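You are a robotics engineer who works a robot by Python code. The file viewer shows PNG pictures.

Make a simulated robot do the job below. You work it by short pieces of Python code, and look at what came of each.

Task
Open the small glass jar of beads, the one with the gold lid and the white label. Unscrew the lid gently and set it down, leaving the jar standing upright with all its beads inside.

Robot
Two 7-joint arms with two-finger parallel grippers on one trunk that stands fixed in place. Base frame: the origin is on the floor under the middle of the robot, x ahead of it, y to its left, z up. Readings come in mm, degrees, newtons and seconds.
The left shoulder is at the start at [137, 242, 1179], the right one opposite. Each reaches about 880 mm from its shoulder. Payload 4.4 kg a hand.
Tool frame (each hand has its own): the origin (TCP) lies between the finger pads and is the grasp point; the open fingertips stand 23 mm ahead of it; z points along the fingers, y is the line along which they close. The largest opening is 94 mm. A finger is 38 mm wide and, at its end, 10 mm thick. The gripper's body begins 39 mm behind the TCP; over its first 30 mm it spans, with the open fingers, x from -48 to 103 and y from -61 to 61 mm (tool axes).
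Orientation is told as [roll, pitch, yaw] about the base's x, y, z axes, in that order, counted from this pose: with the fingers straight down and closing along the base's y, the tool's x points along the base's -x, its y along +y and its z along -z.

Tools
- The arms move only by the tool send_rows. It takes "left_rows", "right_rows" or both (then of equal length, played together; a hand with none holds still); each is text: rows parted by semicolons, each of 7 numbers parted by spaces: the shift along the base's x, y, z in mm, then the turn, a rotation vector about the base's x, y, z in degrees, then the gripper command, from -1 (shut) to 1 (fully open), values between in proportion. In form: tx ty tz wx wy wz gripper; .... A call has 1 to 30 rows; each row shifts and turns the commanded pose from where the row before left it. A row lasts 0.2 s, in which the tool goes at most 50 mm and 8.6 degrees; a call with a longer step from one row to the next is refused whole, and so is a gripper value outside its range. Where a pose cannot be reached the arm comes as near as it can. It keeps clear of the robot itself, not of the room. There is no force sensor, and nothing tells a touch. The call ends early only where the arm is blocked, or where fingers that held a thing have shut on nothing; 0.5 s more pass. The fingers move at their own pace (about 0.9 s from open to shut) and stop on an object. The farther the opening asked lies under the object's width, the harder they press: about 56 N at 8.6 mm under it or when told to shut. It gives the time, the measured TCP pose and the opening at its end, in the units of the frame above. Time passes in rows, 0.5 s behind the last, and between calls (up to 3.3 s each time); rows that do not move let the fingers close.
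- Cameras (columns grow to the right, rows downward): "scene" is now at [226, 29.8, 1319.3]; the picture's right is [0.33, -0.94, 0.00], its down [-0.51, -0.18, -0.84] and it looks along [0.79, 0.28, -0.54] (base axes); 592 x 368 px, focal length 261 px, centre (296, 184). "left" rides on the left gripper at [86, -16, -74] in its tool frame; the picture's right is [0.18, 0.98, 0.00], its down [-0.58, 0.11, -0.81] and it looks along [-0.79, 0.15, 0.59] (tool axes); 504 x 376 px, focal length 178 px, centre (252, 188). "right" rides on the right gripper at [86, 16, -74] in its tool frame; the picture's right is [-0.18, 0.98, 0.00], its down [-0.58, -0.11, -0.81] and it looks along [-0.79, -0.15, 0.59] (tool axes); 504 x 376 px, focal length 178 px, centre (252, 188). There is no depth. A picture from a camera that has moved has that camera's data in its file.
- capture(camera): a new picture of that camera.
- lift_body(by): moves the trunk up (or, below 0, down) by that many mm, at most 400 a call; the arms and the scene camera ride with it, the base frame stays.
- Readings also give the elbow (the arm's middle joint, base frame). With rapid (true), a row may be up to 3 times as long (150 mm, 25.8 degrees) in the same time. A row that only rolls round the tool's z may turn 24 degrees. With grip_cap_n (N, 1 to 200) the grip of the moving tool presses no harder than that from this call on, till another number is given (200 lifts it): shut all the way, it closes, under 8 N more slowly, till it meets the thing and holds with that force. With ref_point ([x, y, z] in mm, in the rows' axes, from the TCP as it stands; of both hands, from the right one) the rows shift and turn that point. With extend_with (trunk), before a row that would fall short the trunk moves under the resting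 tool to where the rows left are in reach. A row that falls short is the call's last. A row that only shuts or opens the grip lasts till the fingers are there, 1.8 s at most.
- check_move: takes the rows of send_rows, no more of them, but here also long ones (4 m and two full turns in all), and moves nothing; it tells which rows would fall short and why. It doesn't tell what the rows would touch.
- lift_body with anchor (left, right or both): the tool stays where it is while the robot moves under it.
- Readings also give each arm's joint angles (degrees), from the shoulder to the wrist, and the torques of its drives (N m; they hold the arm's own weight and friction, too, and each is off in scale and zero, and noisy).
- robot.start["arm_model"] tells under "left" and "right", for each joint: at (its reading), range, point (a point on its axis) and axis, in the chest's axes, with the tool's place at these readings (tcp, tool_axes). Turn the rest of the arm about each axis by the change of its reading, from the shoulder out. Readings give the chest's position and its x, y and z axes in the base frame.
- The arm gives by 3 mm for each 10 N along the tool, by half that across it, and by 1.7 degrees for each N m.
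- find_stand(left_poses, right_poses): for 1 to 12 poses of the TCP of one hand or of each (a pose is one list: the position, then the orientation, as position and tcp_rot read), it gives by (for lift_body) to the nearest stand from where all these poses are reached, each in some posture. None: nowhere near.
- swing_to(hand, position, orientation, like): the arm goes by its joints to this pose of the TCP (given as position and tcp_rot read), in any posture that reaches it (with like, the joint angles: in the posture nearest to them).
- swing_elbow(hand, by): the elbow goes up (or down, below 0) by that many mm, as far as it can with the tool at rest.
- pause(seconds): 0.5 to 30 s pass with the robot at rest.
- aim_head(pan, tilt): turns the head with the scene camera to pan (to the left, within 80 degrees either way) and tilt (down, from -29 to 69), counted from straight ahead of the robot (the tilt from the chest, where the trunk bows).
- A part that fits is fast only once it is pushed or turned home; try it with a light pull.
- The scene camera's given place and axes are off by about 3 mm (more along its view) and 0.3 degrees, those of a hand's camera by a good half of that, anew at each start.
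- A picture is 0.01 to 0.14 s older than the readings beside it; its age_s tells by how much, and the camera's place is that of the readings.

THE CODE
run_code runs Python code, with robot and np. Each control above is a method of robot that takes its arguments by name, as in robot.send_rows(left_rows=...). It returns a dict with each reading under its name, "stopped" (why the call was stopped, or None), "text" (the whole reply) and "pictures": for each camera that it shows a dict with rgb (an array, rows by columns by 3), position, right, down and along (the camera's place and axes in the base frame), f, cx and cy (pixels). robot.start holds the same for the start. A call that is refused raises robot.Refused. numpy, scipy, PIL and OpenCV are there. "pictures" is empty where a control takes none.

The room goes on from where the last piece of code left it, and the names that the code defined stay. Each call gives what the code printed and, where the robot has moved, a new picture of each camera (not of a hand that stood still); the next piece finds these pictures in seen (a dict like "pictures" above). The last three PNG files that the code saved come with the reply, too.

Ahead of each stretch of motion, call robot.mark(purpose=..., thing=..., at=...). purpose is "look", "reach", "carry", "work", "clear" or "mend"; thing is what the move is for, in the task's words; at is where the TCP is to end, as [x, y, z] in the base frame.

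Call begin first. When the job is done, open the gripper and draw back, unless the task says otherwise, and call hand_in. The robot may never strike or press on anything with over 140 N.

Request:
begin()

```text
The code runs in /workdir/runs/start0.
time: 0.0
left_position: [434.3, 322.9, 1162.2]
left_tcp_rot: [0.0, -0.1, 0.0]
left_finger_gap: 94.1
left_joint angles: [60.1, 99.7, -20.7, 133.9, -66.1, 97.9, -122.3]
left_joint torques: [11.88, 11.36, 8.25, -2.68, -0.01, -0.01, -0.03]
left_elbow: [228.9, 596.6, 1263.2]
right_position: [452.0, -82.5, 1158.4]
right_tcp_rot: [-0.1, 0.0, 0.1]
right_finger_gap: 94.0
right_joint angles: [97.2, 53.9, -50.2, 128.8, -73.3, 104.4, -81.3]
right_joint torques: [21.49, 3.84, 8.09, -0.01, 0.13, 0.04, -0.38]
right_elbow: [474.1, -416.1, 1225.2]
trunk travel left (down, up): [-186.0, 202.0]
chest position: [97.2, -0.4, 1178.5]
chest axes: [[0.9669, -0.0002, -0.2551], [0.0002, 1.0, 0.0], [0.2551, -0.0001, 0.9669]]
head pan, tilt: [19.6, 32.6]
at 0 s; pictures: scene, right, left
```

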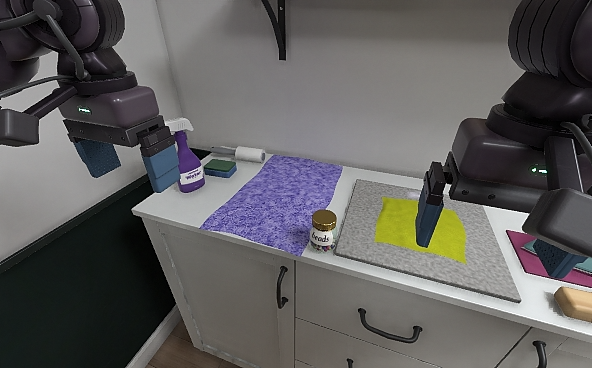

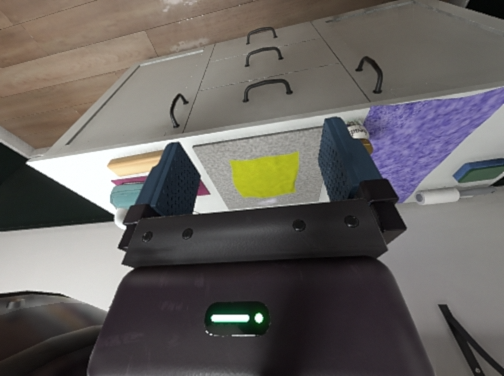

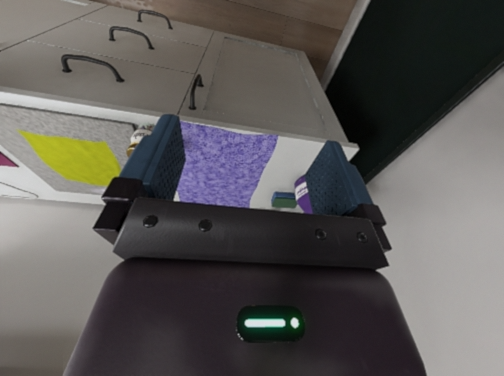

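```python
from PIL import Image
import json
s=robot.start
print(s.keys())
for k,p in s['pictures'].items():
    print(k,{a:(b if a!='rgb' else b.shape) for a,b in p.items()})
print(s['arm_model'])
def crop(p,box,sc,name):
    im=Image.fromarray(np.array(p['rgb']).astype(np.uint8)).crop(box)
    im=im.resize((im.width*sc,im.height*sc),Image.BICUBIC); im.save(name)
P=s['pictures']
crop(P['scene'],(0,0,592,368),3,'a.png')
crop(P['scene'],(290,195,360,265),12,'b.png')
crop(P['right'],(320,100,400,170),10,'c.png')
```

```text
dict_keys(['stopped', 'text', 'time', 'left_position', 'left_tcp_rot', 'left_finger_gap', 'left_joint angles', 'left_joint torques', 'left_elbow', 'right_position', 'right_tcp_rot', 'right_finger_gap', 'right_joint angles', 'right_joint torques', 'right_elbow', 'trunk travel left (down, up)', 'chest position', 'chest axes', 'head pan, tilt', 'pictures', 'arm_model'])
scene {'position': array([ 226. ,   29.8, 1319.3]), 'right': array([ 0.3346, -0.9424,  0.    ]), 'down': array([-0.5083, -0.1804, -0.8421]), 'along': array([ 0.7936,  0.2817, -0.5393]), 'f': 260.8, 'cx': 296.0, 'cy': 184.0, 'age_s': 0.049, 'rgb': (368, 592, 3)}
right {'position': array([ 365.9,  -66.6, 1232.6]), 'right': array([1.862e-01, 9.825e-01, 5.000e-04]), 'down': array([ 0.5822, -0.1108,  0.8055]), 'along': array([ 0.7914, -0.1497, -0.5927]), 'f': 178.3, 'cx': 252.0, 'cy': 188.0, 'age_s': 0.039, 'rgb': (376, 504, 3)}
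left {'position': array([ 348.4,  307.2, 1236.4]), 'right': array([-1.846e-01,  9.828e-01, -6.000e-04]), 'down': array([0.5812, 0.1096, 0.8063]), 'along': array([ 0.7925,  0.1486, -0.5915]), 'f': 178.3, 'cx': 252.0, 'cy': 188.0, 'age_s': 0.042, 'rgb': (376, 504, 3)}
{'left': {'at': [60.09, 99.71, -20.7, 133.93, -66.05, 97.92, -122.28], 'range': [[-66.0, 170.0], [-23.0, 147.0], [-147.0, 147.0], [2.0, 144.0], [-164.0, 164.0], [-115.0, 115.0], [-172.0, 172.0]], 'point': [[20.0, 170.8, 0.0], [38.9, 241.5, 10.5], [51.6, 350.1, 36.4], [105.6, 596.0, 115.8], [177.8, 520.3, 163.7], [289.7, 323.5, 226.6], [303.8, 323.5, 173.4]], 'axis': [[0.0, -0.9553, -0.2955], [0.4987, -0.2562, 0.8281], [-0.1129, -0.9664, -0.231], [0.6277, 0.1108, -0.7705], [-0.4763, 0.8376, -0.2676], [0.8175, 0.5339, 0.216], [-0.255, -0.0006, 0.9669]], 'slides': [False, False, False, False, False, False, False], 'tcp': [331.1, 323.6, 69.9], 'tool_axes': [[-0.9669, 0.0002, -0.255], [0.0, 1.0, 0.0007], [0.255, 0.0006, -0.9669]]}, 'right': {'at': [97.16, 53.94, -50.16, 128.75, -73.32, 104.44, -81.33], 'range': [[-66.0, 170.0], [-23.0, 147.0], [-147.0, 147.0], [2.0, 144.0], [-164.0, 164.0], [-115.0, 115.0], [-172.0, 172.0]], 'point': [[20.0, -170.8, 0.0], [41.7, -237.5, 23.5], [131.0, -298.4, 54.1], [351.2, -415.4, 140.6], [355.7, -307.2, 179.4], [307.7, -82.2, 227.4], [321.7, -82.2, 174.2]], 'axis': [[0.0, -0.9553, 0.2955], [0.1247, -0.2932, -0.9479], [0.795, -0.5421, 0.2723], [-0.476, -0.2793, 0.8339], [-0.2045, 0.9574, 0.204], [-0.956, -0.1505, -0.2519], [0.2548, -0.0001, -0.967]], 'slides': [False, False, False, False, False, False, False], 'tcp': [349.0, -82.2, 70.7], 'tool_axes': [[-0.967, 0.0002, -0.2548], [0.0003, 1.0, 0.0], [0.2548, -0.0001, -0.967]]}}
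at 0 s; pictures: a.png, b.png, c.png
```

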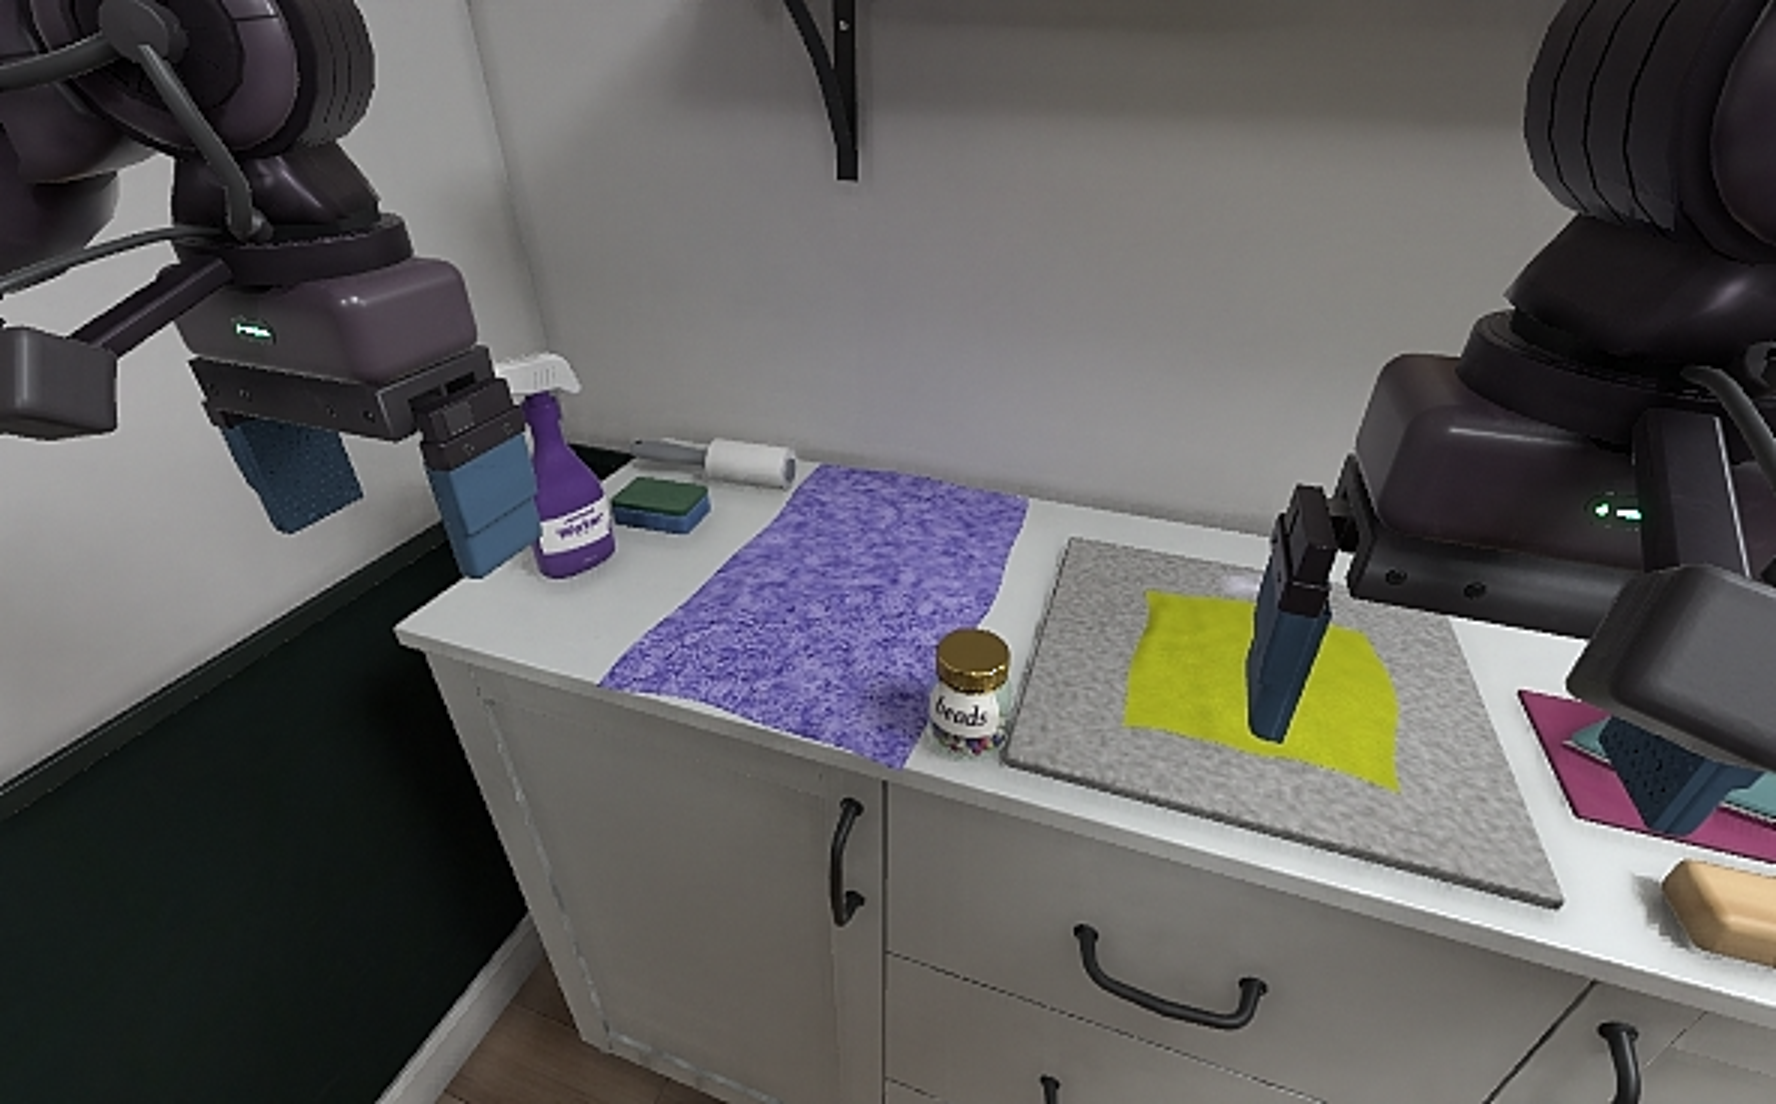

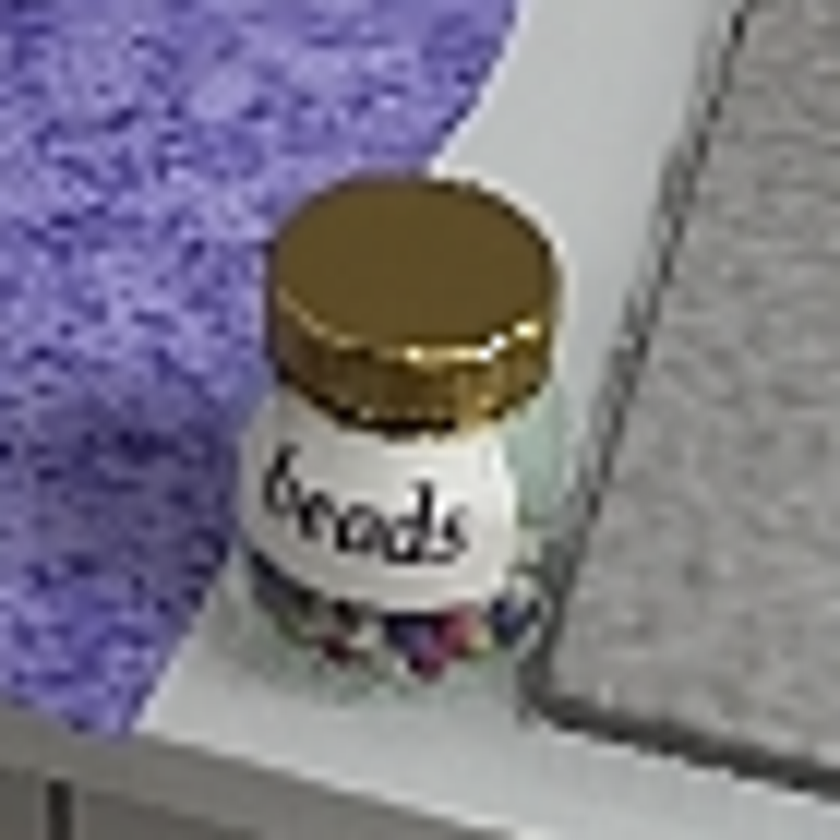

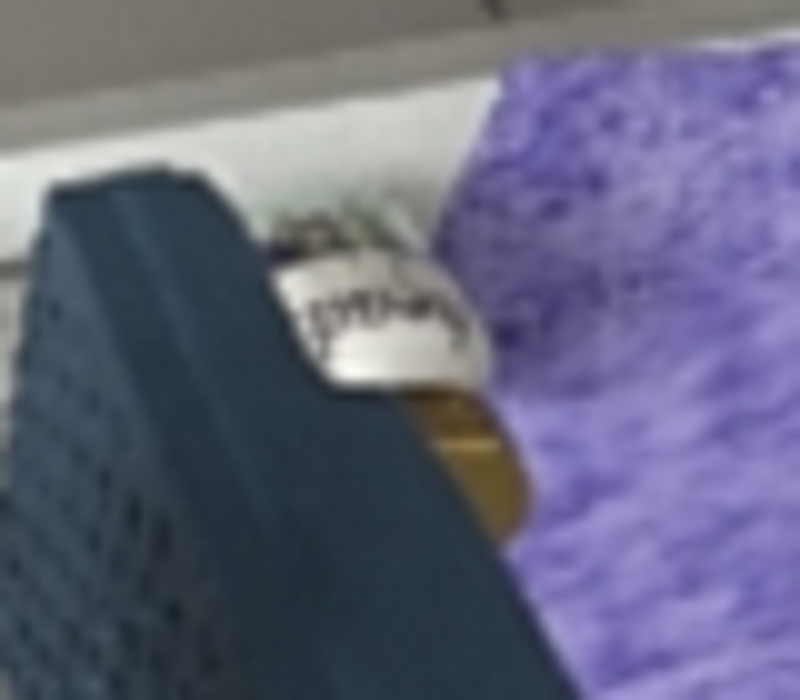

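```python
crop(P['right'],(100,60,504,240),4,'a.png')
crop(P['left'],(0,60,400,240),4,'b.png')
crop(P['left'],(110,105,190,175),10,'c.png')
```

```text
at 0 s; pictures: a.png, b.png, c.png
```

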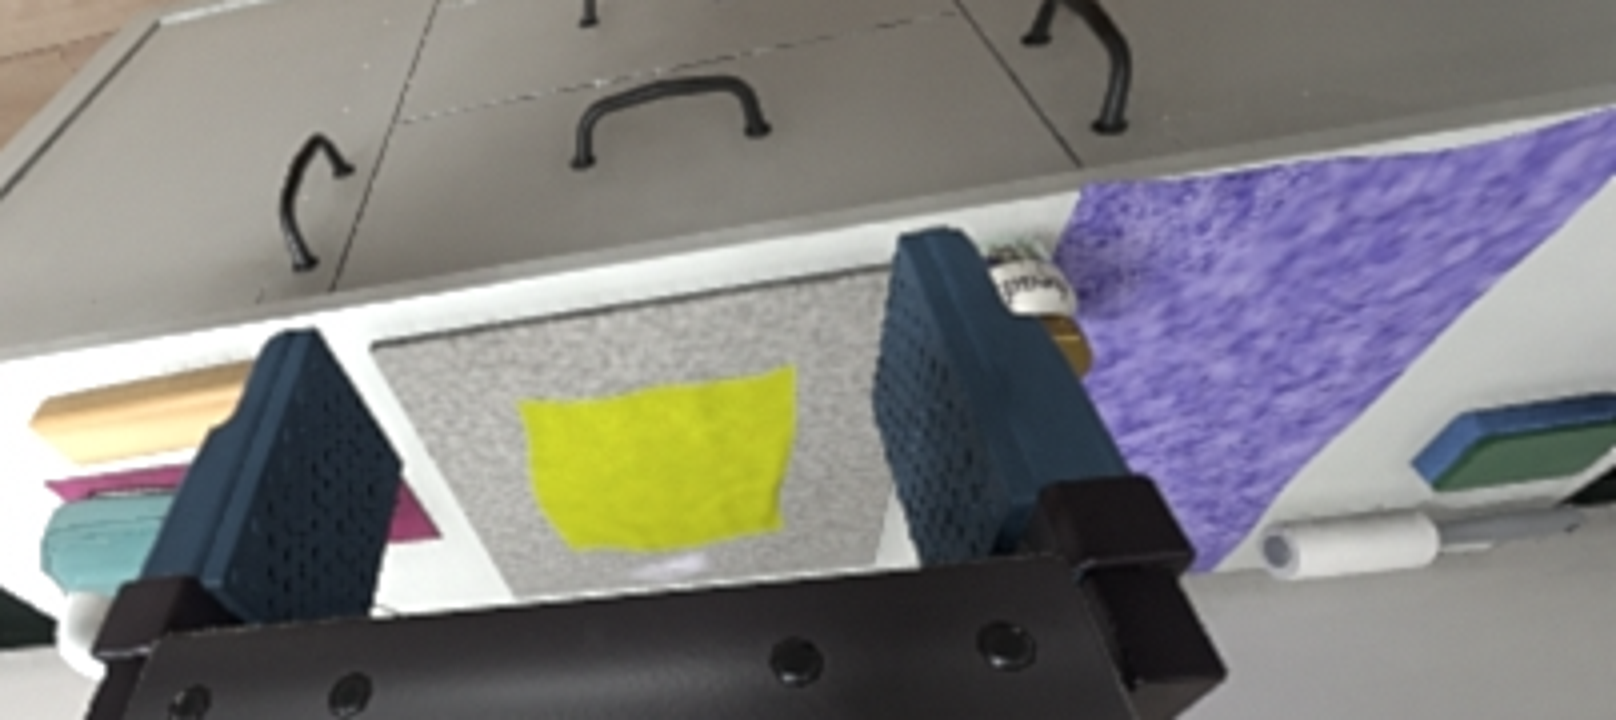

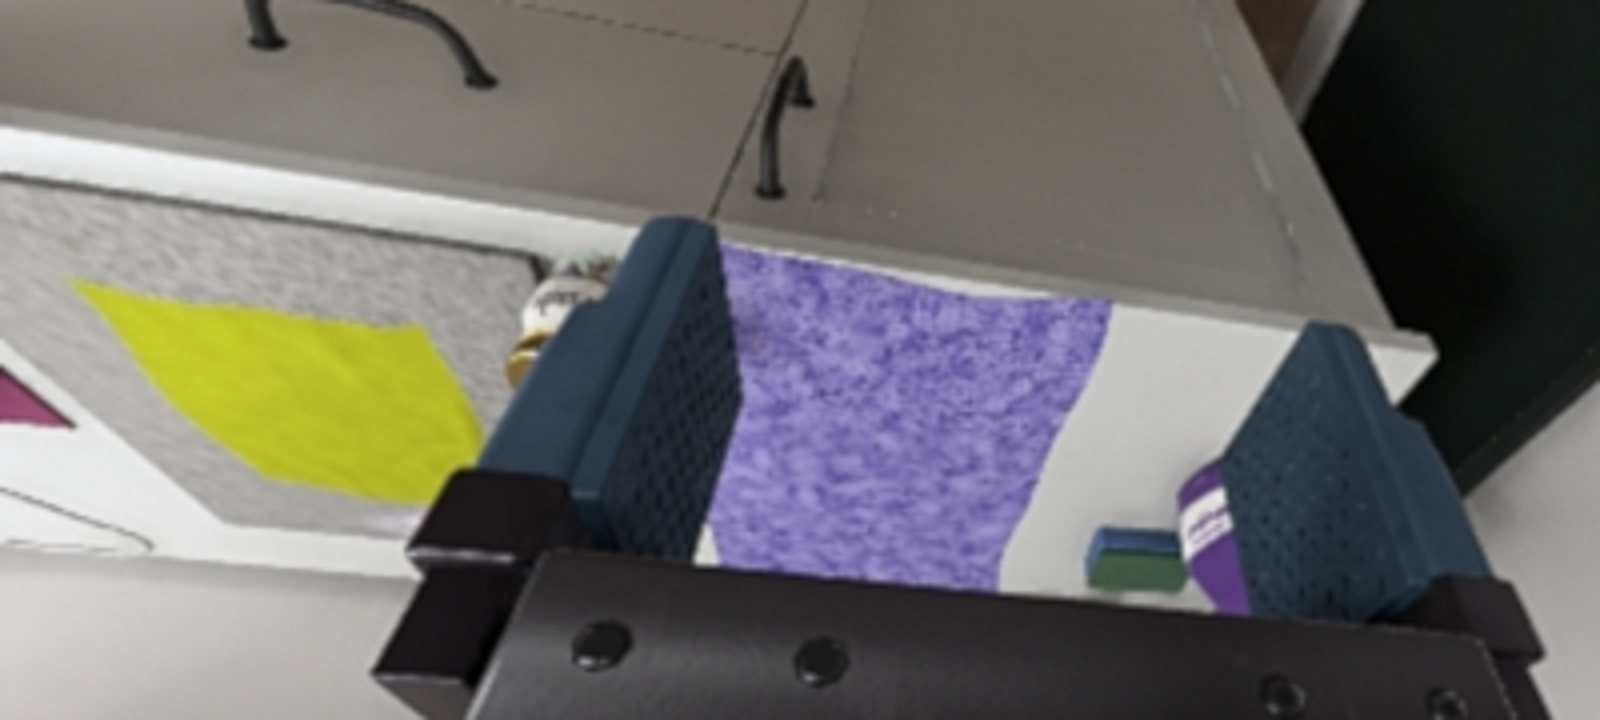

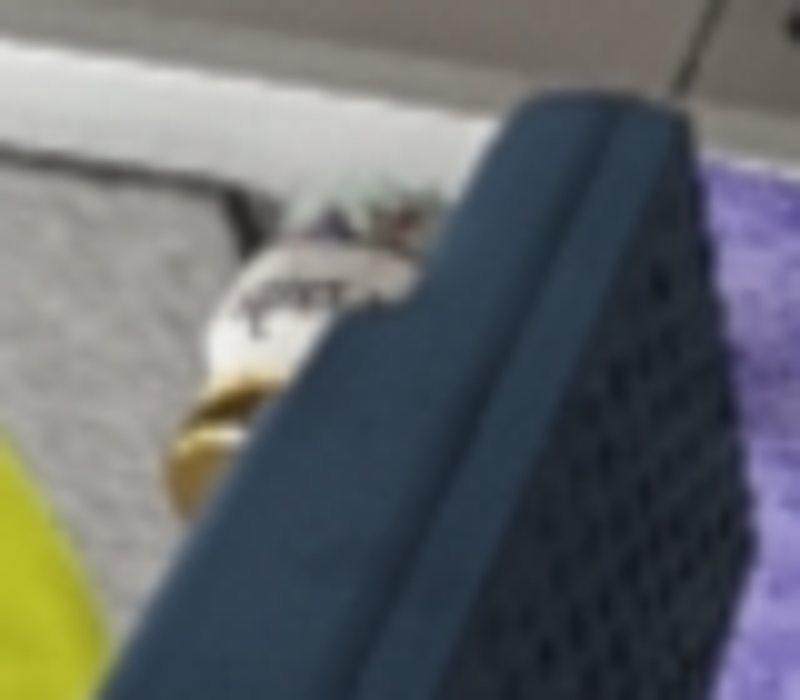

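```python
def ray(p,u,v):
    d=p['along']+p['right']*(u-p['cx'])/p['f']+p['down']*(v-p['cy'])/p['f']
    return np.array(p['position'],float),d/np.linalg.norm(d)
def tri(obs):
    A=np.zeros((3,3));b=np.zeros(3)
    rs=[ray(*o) for o in obs]
    for o,d in rs:
        M=np.eye(3)-np.outer(d,d);A+=M;b+=M@o
    x=np.linalg.solve(A,b)
    return x.round(1),[round(float(np.linalg.norm(np.cross(x-o,d))),1) for o,d in rs]
def onz(p,u,v,z):
    o,d=ray(p,u,v);return o+d*(z-o[2])/d[2]
def proj(p,X):
    X=np.array(X,float)-p['position'];z=X@p['along']
    return np.stack([p['cx']+p['f']*(X@p['right'])/z,p['cy']+p['f']*(X@p['down'])/z],-1)
S,R_,L=P['scene'],P['right'],P['left']
sc=lambda u,v:(S,u/3,v/3)
ri=lambda u,v:(R_,100+u/4,60+v/4)
le=lambda u,v:(L,u/4,60+v/4)
print('yellow FL',tri([sc(1125,725),ri(795,365),le(421,326)]))
print('yellow FR',tri([sc(1399,791),ri(519,402),le(68,277)]))
print('yellow BL',tri([sc(1148,591),ri(781,527)]))
print('mat FL',tri([sc(1005,757),le(532,256)]))
print('mat FR',tri([sc(1561,901),ri(371,349)]))
print('towel FR',tri([sc(902,769),ri(1083,184)]))
print('towel FL',tri([sc(598,685),le(1113,300)]))
print('counter FL',tri([sc(394,629),le(1438,355)]))
print('magenta BL',tri([sc(1519,690),ri(441,539),le(76,427)]))
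print('handle',tri([sc(1085,932),ri(757,129),le(482,81)]))
print('handle',tri([sc(851,806),ri(1110,126),le(769,192)]))
```

```text
yellow FL (array([705.1,  -1.5, 875.5]), [4.6, 3.5, 1.3])
yellow FR (array([ 704.1, -190.7,  875.2]), [3.4, 3.0, 0.6])
yellow BL (array([973. ,  -4.8, 823.3]), [2.0, 2.0])
mat FL (array([637.4,  84.2, 877.9]), [0.9, 0.9])
mat FR (array([ 649.3, -276.4,  865. ]), [3.6, 3.6])
towel FR (array([633. , 162.2, 838.9]), [2.0, 2.0])
towel FL (array([605.7, 420.5, 875.2]), [0.2, 0.2])
counter FL (array([608.1, 645. , 873.8]), [0.8, 0.8])
magenta BL (array([ 868.6, -312.2,  865.6]), [5.0, 4.7, 0.4])
handle (array([629.1,  -3.6, 712.4]), [5.8, 4.6, 1.3])
handle (array([630. , 200.2, 784.2]), [5.8, 4.1, 2.0])
at 0 s; pictures: none, as the robot has not moved
```

```python
for z in (868,872,876):
    print(z,'jar base front',onz(S,290+385/12,195+708/12,z), 'edge',onz(S,290+400/12,195+803/12,z), 'matcorner',onz(S,290+535/12,195+715/12,z),'towel',onz(S,290+130/12,195+738/12,z))
for z in (940,950,955,960,965,970):
    c=onz(S,324.5,217.3,z); dep=(c-S['position'])@S['along']
    print(z,c.round(1),24.5*dep/S['f'])
def circ(c,r,z,n=72):
    t=np.linspace(0,2*np.pi,n);return np.stack([c[0]+r*np.cos(t),c[1]+r*np.sin(t),np.full(n,z)],1)
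from PIL import ImageDraw
def over(p,box,sc,name,curves):
    im=Image.fromarray(np.array(p['rgb']).astype(np.uint8)).crop(box)
    im=im.resize((im.width*sc,im.height*sc),Image.BICUBIC);d=ImageDraw.Draw(im)
    for i,c in enumerate(curves):
        q=(proj(p,c)-np.array(box[:2]))*sc
        d.line([tuple(x) for x in q],fill=['red','cyan','lime','orange','magenta','blue'][i%6],width=1)
    im.save(name)
c=onz(S,324.5,217.3,957)
cv=[circ(c,26,957),circ(c,26,940),circ(c,30,872),circ(c,31,905)]
over(S,(290,195,360,265),12,'a.png',cv)
over(R_,(320,100,400,170),10,'b.png',cv)
over(L,(110,105,190,175),10,'c.png',cv)
```

```text
868 jar base front [633.25659271 111.78256419 868.        ] edge [612.20424986 103.43055978 868.        ] matcorner [641.02165619  84.77401427 868.        ] towel [610.25370046 154.72520739 868.        ]
872 jar base front [629.64696193 111.05592945 872.        ] edge [608.78121198 102.77795123 872.        ] matcorner [637.34320145  84.28676398 872.        ] towel [606.84795085 153.61795982 872.        ]
876 jar base front [626.03733116 110.32929472 876.        ] edge [605.35817409 102.12534268 876.        ] matcorner [633.66474671  83.79951369 876.        ] towel [603.44220123 152.51071225 876.        ]
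940 [674.8 121.1 940. ] 55.08785793183481
950 [662.9 118.7 950. ] 53.635502067562875
955 [657.  117.5 955. ] 52.909324135426914
960 [651.1 116.3 960. ] 52.183146203290924
965 [645.2 115.1 965. ] 51.456968271154956
970 [639.3 113.9 970. ] 50.73079033901898
at 0 s; pictures: a.png, b.png, c.png
```

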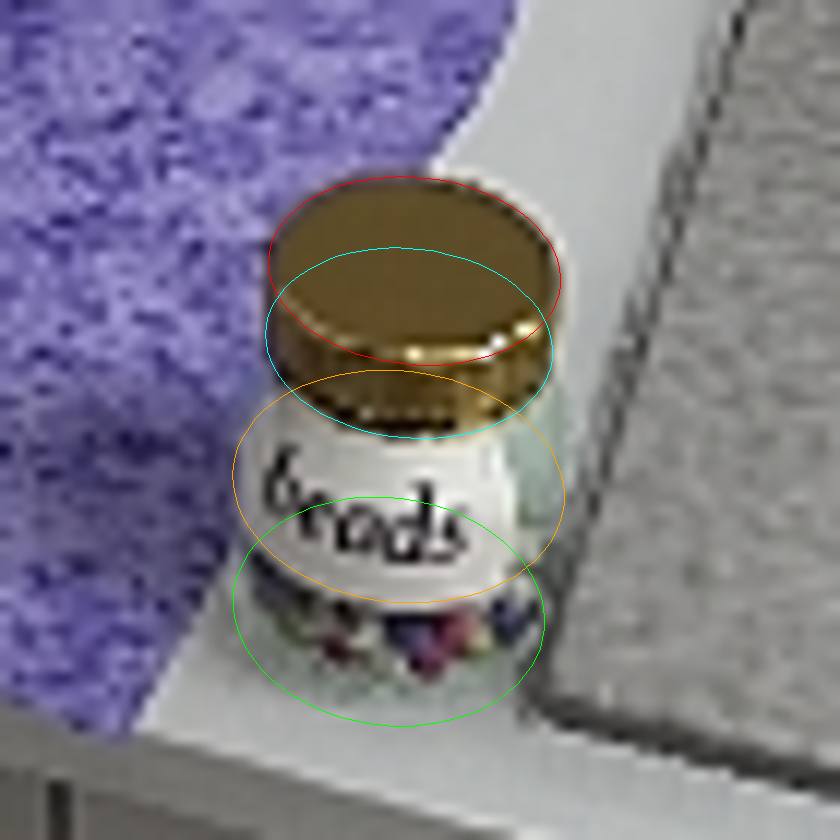

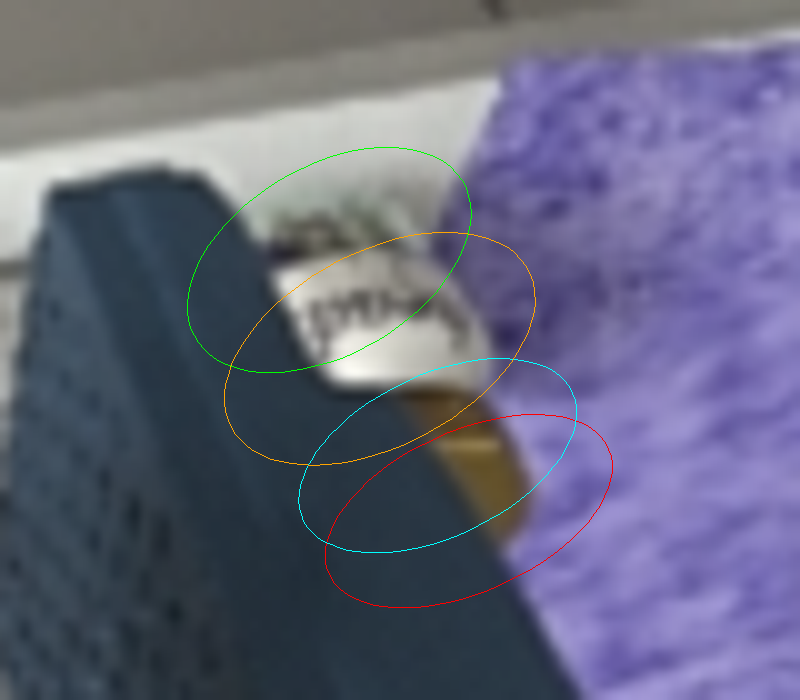

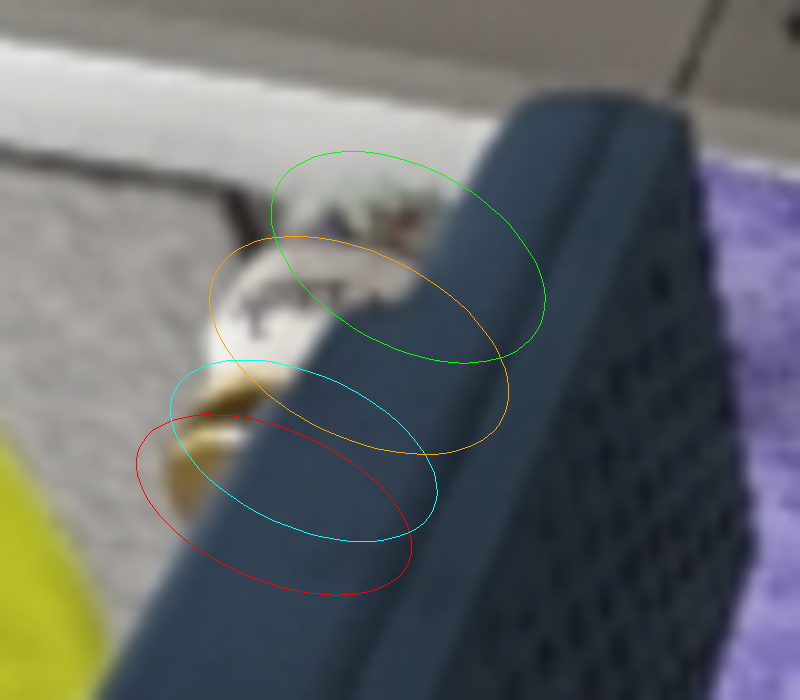

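```python
import cv2
def avg(cam,n=5):
    ps=[robot.capture(camera=cam)['pictures'][cam] for i in range(n)]
    p=dict(ps[-1]);p['rgb']=np.mean([np.array(q['rgb'],float) for q in ps],0);return p
S0,R0,L0=avg('scene',3),avg('right',3),avg('left',3)
def top(p,z,x0=560,x1=1100,y0=-350,y1=750,k=1.5):
    xs=np.arange(x1,x0,-1/k);ys=np.arange(y1,y0,-1/k)
    X,Y=np.meshgrid(xs,ys,indexing='ij')
    q=proj(p,np.stack([X,Y,np.full_like(X,z)],-1)).astype(np.float32)-0.5
    im=cv2.remap(np.array(p['rgb']).astype(np.uint8),q[...,0],q[...,1],cv2.INTER_CUBIC)
    im=Image.fromarray(im);d=ImageDraw.Draw(im)
    for x in range(int(np.ceil(x0/100))*100,x1,100):
        d.line([(0,(x1-x)*k),(im.width,(x1-x)*k)],fill='red');d.text((2,(x1-x)*k),str(x),fill='red')
    for y in range(int(np.ceil(y0/100))*100,y1,100):
        d.line([((y1-y)*k,0),((y1-y)*k,im.height)],fill='red');d.text(((y1-y)*k+2,2),str(y),fill='red')
    return im
top(S0,870).save('a.png');top(R0,870).save('b.png');top(L0,870).save('c.png')
```

```text
at 0 s; pictures: a.png, b.png, c.png
```

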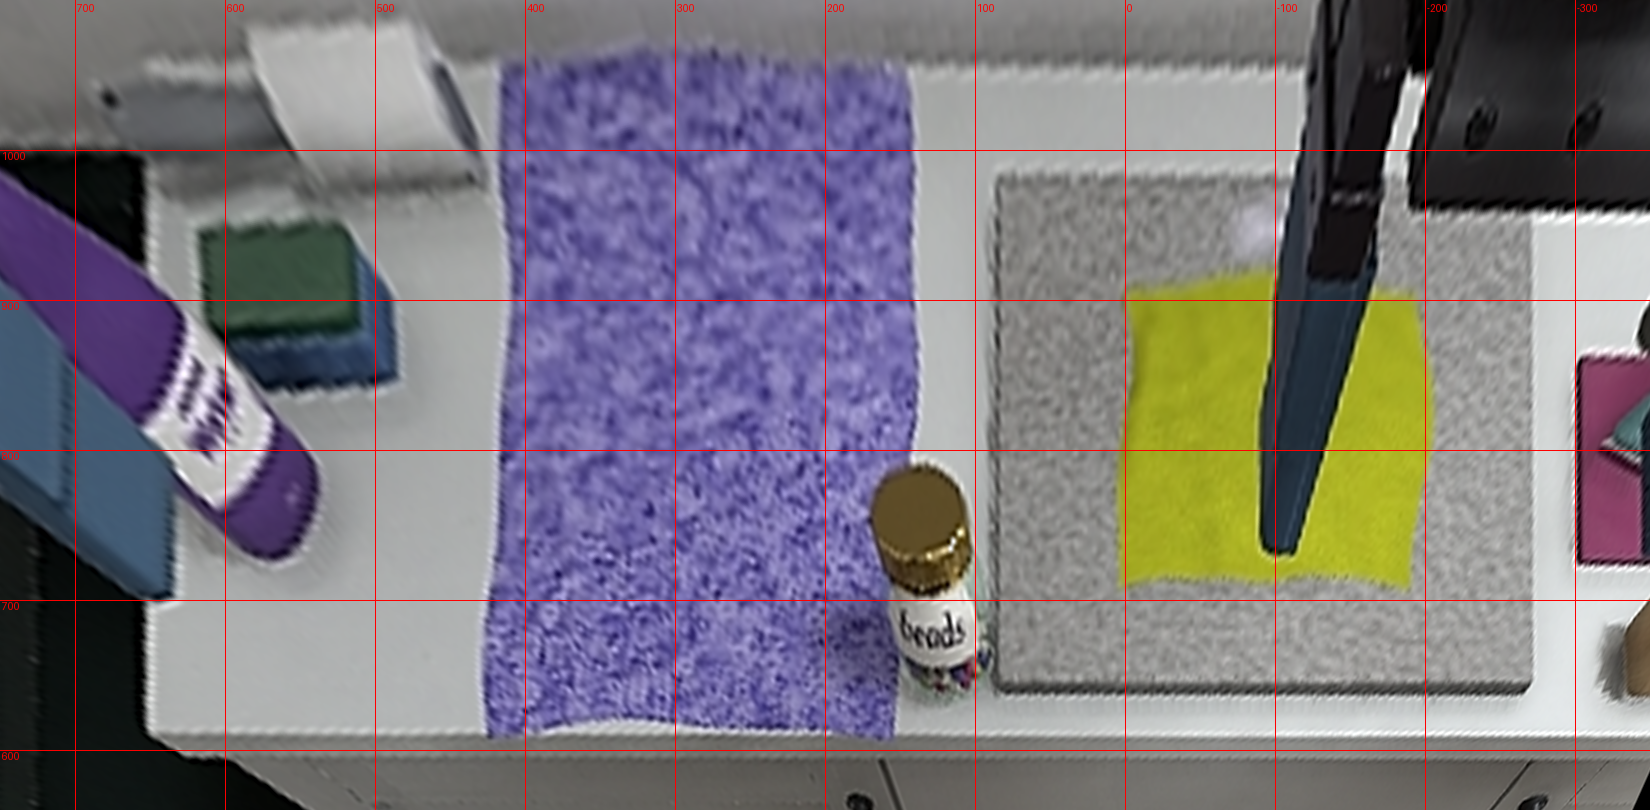

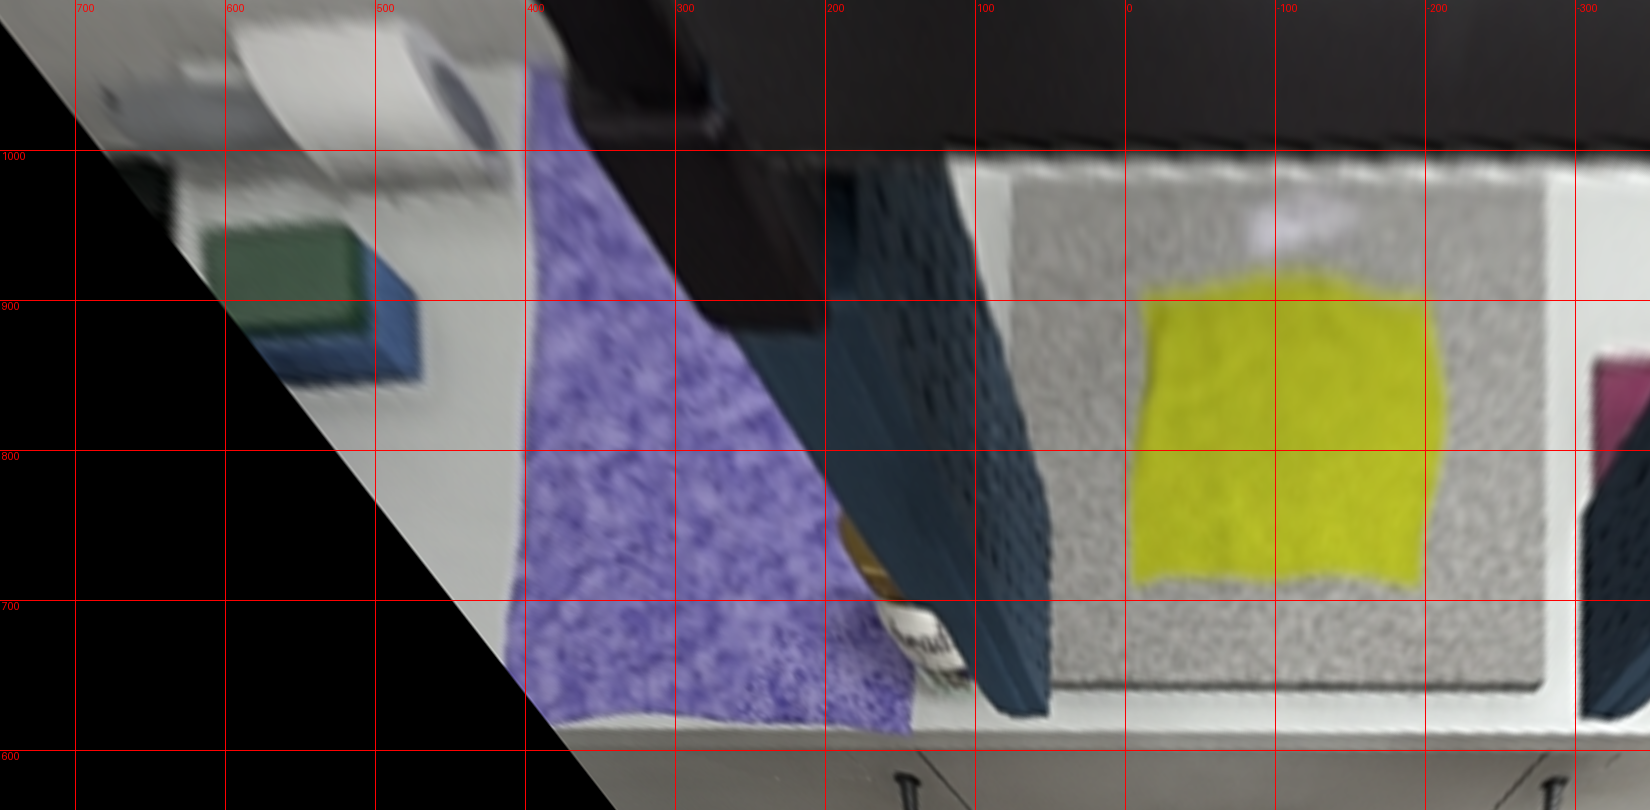

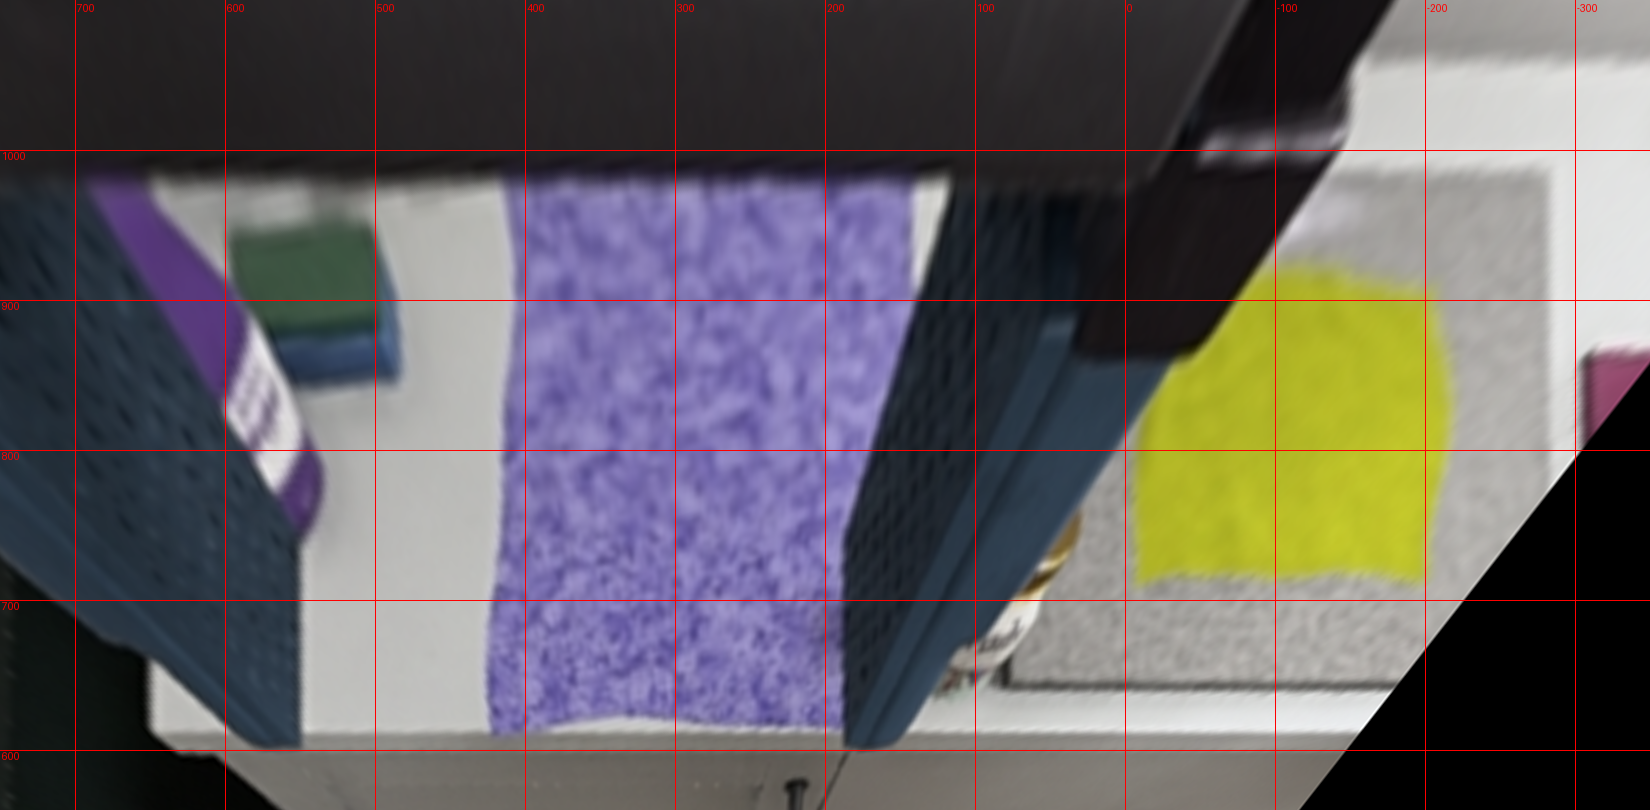

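```python
from scipy.optimize import least_squares
from scipy.spatial.transform import Rotation as Rot
def patch(p,c,z,h,k=1):
    xs=np.arange(h,-h-1e-6,-1/k)+c[0];ys=np.arange(h,-h-1e-6,-1/k)+c[1]
    X,Y=np.meshgrid(xs,ys,indexing='ij')
    q=proj(p,np.stack([X,Y,np.full_like(X,z)],-1)).astype(np.float32)-0.5
    return cv2.GaussianBlur(cv2.remap(np.array(p['rgb']).astype(np.float32),q[...,0],q[...,1],cv2.INTER_CUBIC),(0,0),1.5*k)
def match(pa,pb,c,z,h=20,s=24,k=2):
    a=patch(pa,c,z,h,k);b=patch(pb,c,z,h+s,k)
    r=cv2.matchTemplate(b,a,cv2.TM_CCOEFF_NORMED);_,m,_,l=cv2.minMaxLoc(r)
    return np.array([c[0]-(l[1]/k-s),c[1]-(l[0]/k-s),z]),m
pts=[((650,230),'rl',1),((650,300),'rl',1),((660,360),'rl',1),((720,250),'rl',1),((720,330),'rl',1),((720,400),'rl',1),((800,300),'rl',1),((800,390),'rl',1),((880,370),'rl',1),((900,220),'l',1),((640,410),'l',1),((640,180),'r',1),
((712,3),'rl',0),((708,-188),'rl',0),((905,-190),'rl',0),((906,-2),'r',0),((860,-303),'rl',0),((850,487),'rl',0),((642,-268),'r',0),((615,647),'l',0)]
OB=[]
for c,w,pl in pts:
    o={'s':proj(S0,[*c,870])};t=''
    for ch,pb in (('r',R0),('l',L0)):
        if ch in w:
            x,m=match(S0,pb,c,870);t+=f' {ch} {(x[:2]-c)} {m:.2f}'
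            if m>0.6:o[ch]=proj(pb,x)
    print(c,t)
    if len(o)>1:OB.append((c,o,pl))
def pert(p,e):
    q=dict(p);B=np.stack([p['right'],p['down'],p['along']],1)
    q['position']=p['position']+B@e[:3];B2=B@Rot.from_rotvec(np.radians(e[3:])).as_matrix()
    q['right'],q['down'],q['along']=B2.T;return q
sig={'s':np.array([2,2,4,.25,.25,.25]),'r':np.array([1.2,1.2,2.2,.15,.15,.15]),'l':np.array([1.2,1.2,2.2,.15,.15,.15])}
def res(x):
    E={'s':x[:6],'r':x[6:12],'l':x[12:18]};C={'s':pert(S0,E['s']),'r':pert(R0,E['r']),'l':pert(L0,E['l'])}
    r=[E[k]/sig[k] for k in E];X=x[19:].reshape(-1,3)
    for (c,o,pl),Xi in zip(OB,X):
        for k in o:r.append((proj(C[k],Xi)-o[k])/0.3)
        if pl:r.append([(Xi[2]-x[18])/0.7])
    return np.concatenate(r)
x0=np.concatenate([np.zeros(18),[870],np.array([[*c,870] for c,o,pl in OB]).ravel()])
f=least_squares(res,x0,loss='soft_l1');sd=np.sqrt(np.diag(np.linalg.inv(f.jac.T@f.jac)))
np.set_printoptions(suppress=True,precision=2,linewidth=150)
print(f.cost,f.x[:18].reshape(3,6),f.x[18],sd[18]);print(f.x[19:].reshape(-1,3))
E0=f.x[:18].reshape(3,6)
```

```text
(650, 230)  r [  3.5 -12.5] 0.90 l [ 1.5 -1. ] 0.91
(650, 300)  r [  3. -13.] 0.86 l [ 1.5 -1.5] 0.92
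(660, 360)  r [  3.5 -13.5] 0.77 l [ 1.5 -1.5] 0.84
(720, 250)  r [  2.5 -13. ] 0.85 l [ 1. -1.] 0.90
(720, 330)  r [  2.5 -14. ] 0.73 l [ 1.5 -1.5] 0.73
(720, 400)  r [  3.5 -16. ] 0.71 l [ 0.5 -2. ] 0.71
(800, 300)  r [  1.5 -15. ] 0.87 l [ 1. -2.] 0.84
(800, 390)  r [  1.5 -15.5] 0.93 l [ 0.5 -2. ] 0.93
(880, 370)  r [  1.5 -15.5] 0.93 l [ 1.  -1.5] 0.90
(900, 220)  l [ 2. -1.] 0.91
(640, 410)  l [ 1.  -2.5] 0.90
(640, 180)  r [  3. -12.] 0.94
(712, 3)  r [ 1. -8.] 0.99 l [  1.5 -11. ] 0.99
(708, -188)  r [ 0.5 -7.5] 0.99 l [  3.5 -10.5] 0.98
(905, -190)  r [-1. -9.] 0.98 l [  3.5 -11.5] 0.97
(906, -2)  r [ -1. -10.] 0.97
(860, -303)  r [ -1.5 -11. ] 0.97 l [ 2.5 -3.5] 0.97
(850, 487)  r [  1.5 -16.5] 0.98 l [ 1.5 -2. ] 0.95
(642, -268)  r [ 1.5 -8. ] 0.98
(615, 647)  l [-0.5 -3. ] 0.99
8.204195009107742 [[ 3.21  0.25 -0.95 -0.05  0.22 -0.05]
 [ 0.36  0.02 -2.64 -0.03  0.2  -0.09]
 [ 0.16 -0.08  1.56 -0.   -0.05  0.13]] 861.984356194013 3.745342583275613
[[ 658.43  227.58  861.86]
 [ 657.81  298.69  862.17]
 [ 668.21  359.74  862.17]
 [ 729.33  247.81  861.94]
 [ 729.26  329.    862.06]
 [ 730.05  399.7   861.64]
 [ 810.65  297.82  861.96]
 [ 810.27  389.51  862.06]
 [ 892.37  369.3   861.97]
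 [ 912.89  216.92  861.95]
 [ 647.83  409.88  862.08]
 [ 648.    176.69  861.94]
 [ 708.26   -2.96  874.28]
 [ 707.89 -193.85  871.17]
 [ 901.69 -195.61  872.77]
 [ 906.54   -8.57  869.96]
 [ 869.84 -315.47  863.24]
 [ 860.37  487.32  862.98]
 [ 648.97 -279.15  863.09]
 [ 624.65  654.19  858.83]]
at 0 s; pictures: none, as the robot has not moved
```

```python
Sc,Rc,Lc=pert(S0,E0[0]),pert(R0,E0[1]),pert(L0,E0[2])
zc=861
print('base front',onz(Sc,290+385/12,195+708/12,zc),'edge',onz(Sc,290+400/12,195+803/12,zc),'mat',onz(Sc,290+535/12,195+715/12,zc))
for z in (935,940,945,950):print(onz(Sc,324.5,217.3,z))
c=onz(Sc,324.5,217.3,944)
cv=[circ(c,27,944),circ(c,27,927),circ(c,30,zc),circ(c,32,893)]
over(Sc,(290,195,360,265),12,'a.png',cv)
over(Rc,(320,100,400,170),10,'b.png',cv)
over(Lc,(110,105,190,175),10,'c.png',cv)
```

```text
base front [640.13 107.26 861.  ] edge [618.75  98.84 861.  ] mat [648.02  79.81 861.  ]
[681.25 116.6  935.  ]
[675.34 115.43 940.  ]
[669.42 114.25 945.  ]
[663.5  113.08 950.  ]
at 0 s; pictures: a.png, b.png, c.png
```

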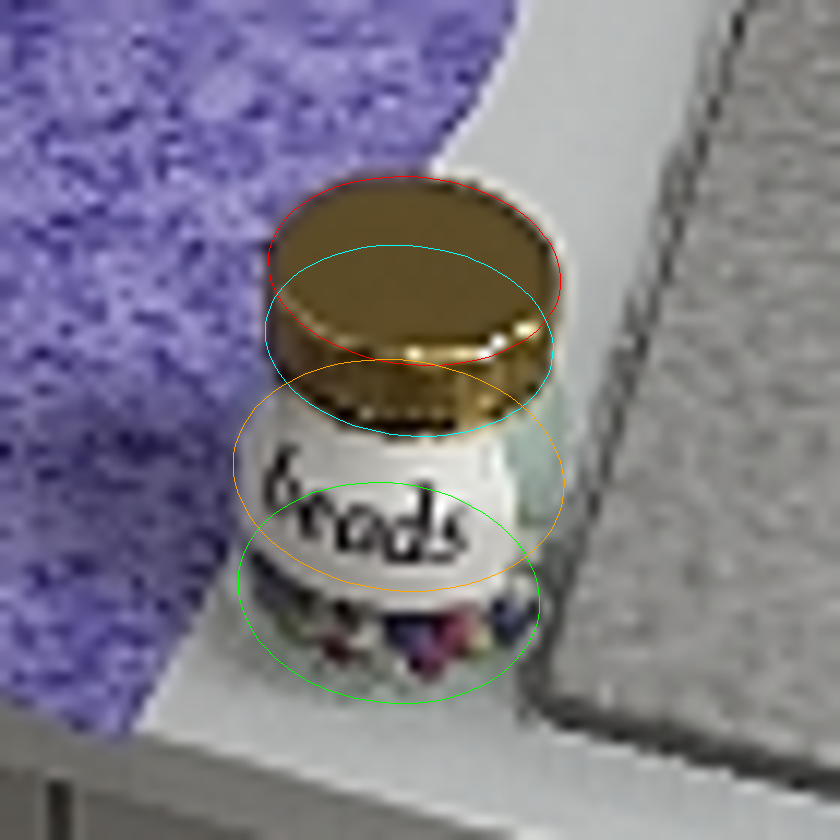

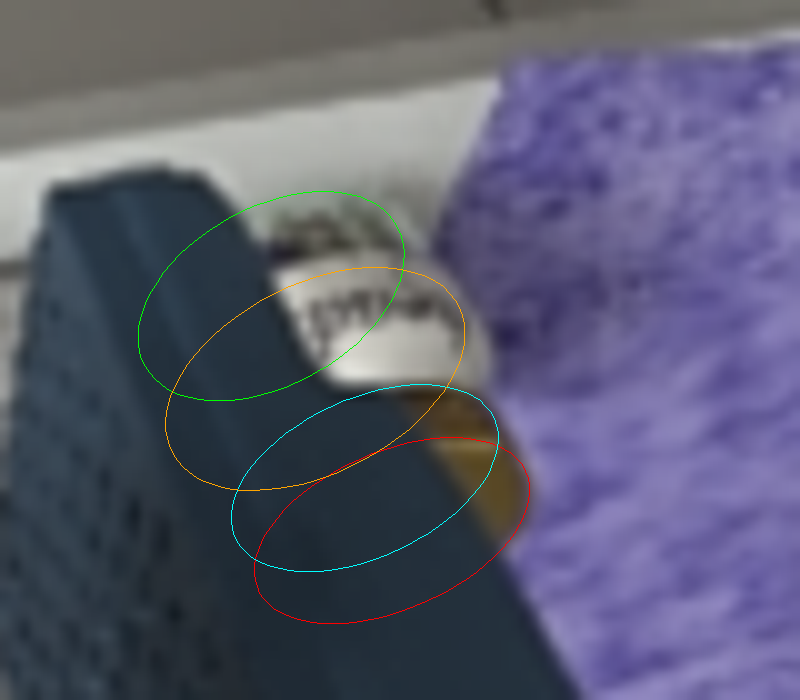

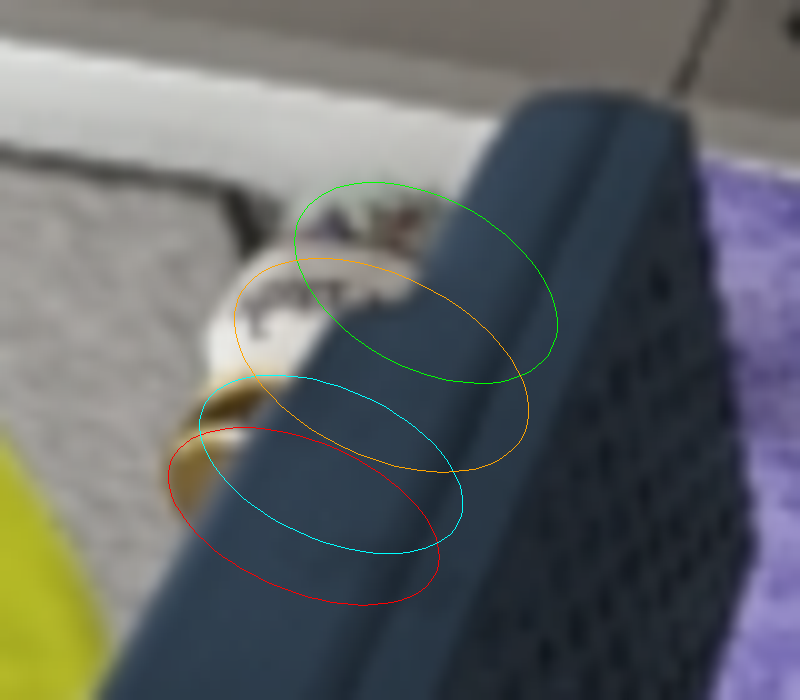

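```python
R00=np.diag([-1.,1,-1])
def Rof(rpy):return Rot.from_euler('xyz',rpy,degrees=True).as_matrix()@R00
def box(pos,Rm,x,y,z):
    c=[(x[0],y[0],z[0]),(x[1],y[0],z[0]),(x[1],y[1],z[0]),(x[0],y[1],z[0]),(x[0],y[0],z[0]),(x[0],y[0],z[1]),(x[1],y[0],z[1]),(x[1],y[0],z[0]),(x[1],y[0],z[1]),(x[1],y[1],z[1]),(x[1],y[1],z[0]),(x[1],y[1],z[1]),(x[0],y[1],z[1]),(x[0],y[1],z[0]),(x[0],y[1],z[1]),(x[0],y[0],z[1])]
    return np.array(pos)+np.array(c)@Rm.T
def hand(pos,Rm,sg):
    return [box(pos,Rm,(-19,19),(-57,-47),(-22,23)),box(pos,Rm,(-19,19),(47,57),(-22,23)),box(pos,Rm,(-24,24),(-52,52),(-58,-39)),box(pos,Rm,(-30,30),(-45,45),(-90,-58)),box(pos,Rm,(74,116),(16*sg-24,16*sg+24),(-105,-55))]
over(Sc,(0,0,220,210),6,'a.png',hand(s['left_position'],Rof(s['left_tcp_rot']),-1))
over(Sc,(400,0,592,300),5,'b.png',hand(s['right_position'],Rof(s['right_tcp_rot']),1))
print('wall corner',onz(Sc,548/3,428/3,zc))
# left wall from its skirting on the floor, and the corner line
print('floor/wall',onz(Sc,440/3,1090/3,0),onz(Sc,540/3,965/3,0))
o,d=ray(Sc,545/3,350/3);print(o+d*(1070-o[0])/d[0])
print('bottle',onz(Sc,575/3,556/3,zc))
o,d=ray(Sc,540/3,355/3);print(o+d*(770-o[0])/d[0])
o,d=ray(Sc,848/3,180/3);print('bracket',o+d*(1070-o[0])/d[0])
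```

```text
wall corner [1047.92  832.25  861.  ]
floor/wall [526.   843.08   0.  ] [732.65 832.17   0.  ]
[1070.    824.93  969.25]
bottle [780.29 576.65 861.  ]
[ 770.    548.04 1088.46]
bracket [1070.    367.86 1203.7 ]
at 0 s; pictures: a.png, b.png
```

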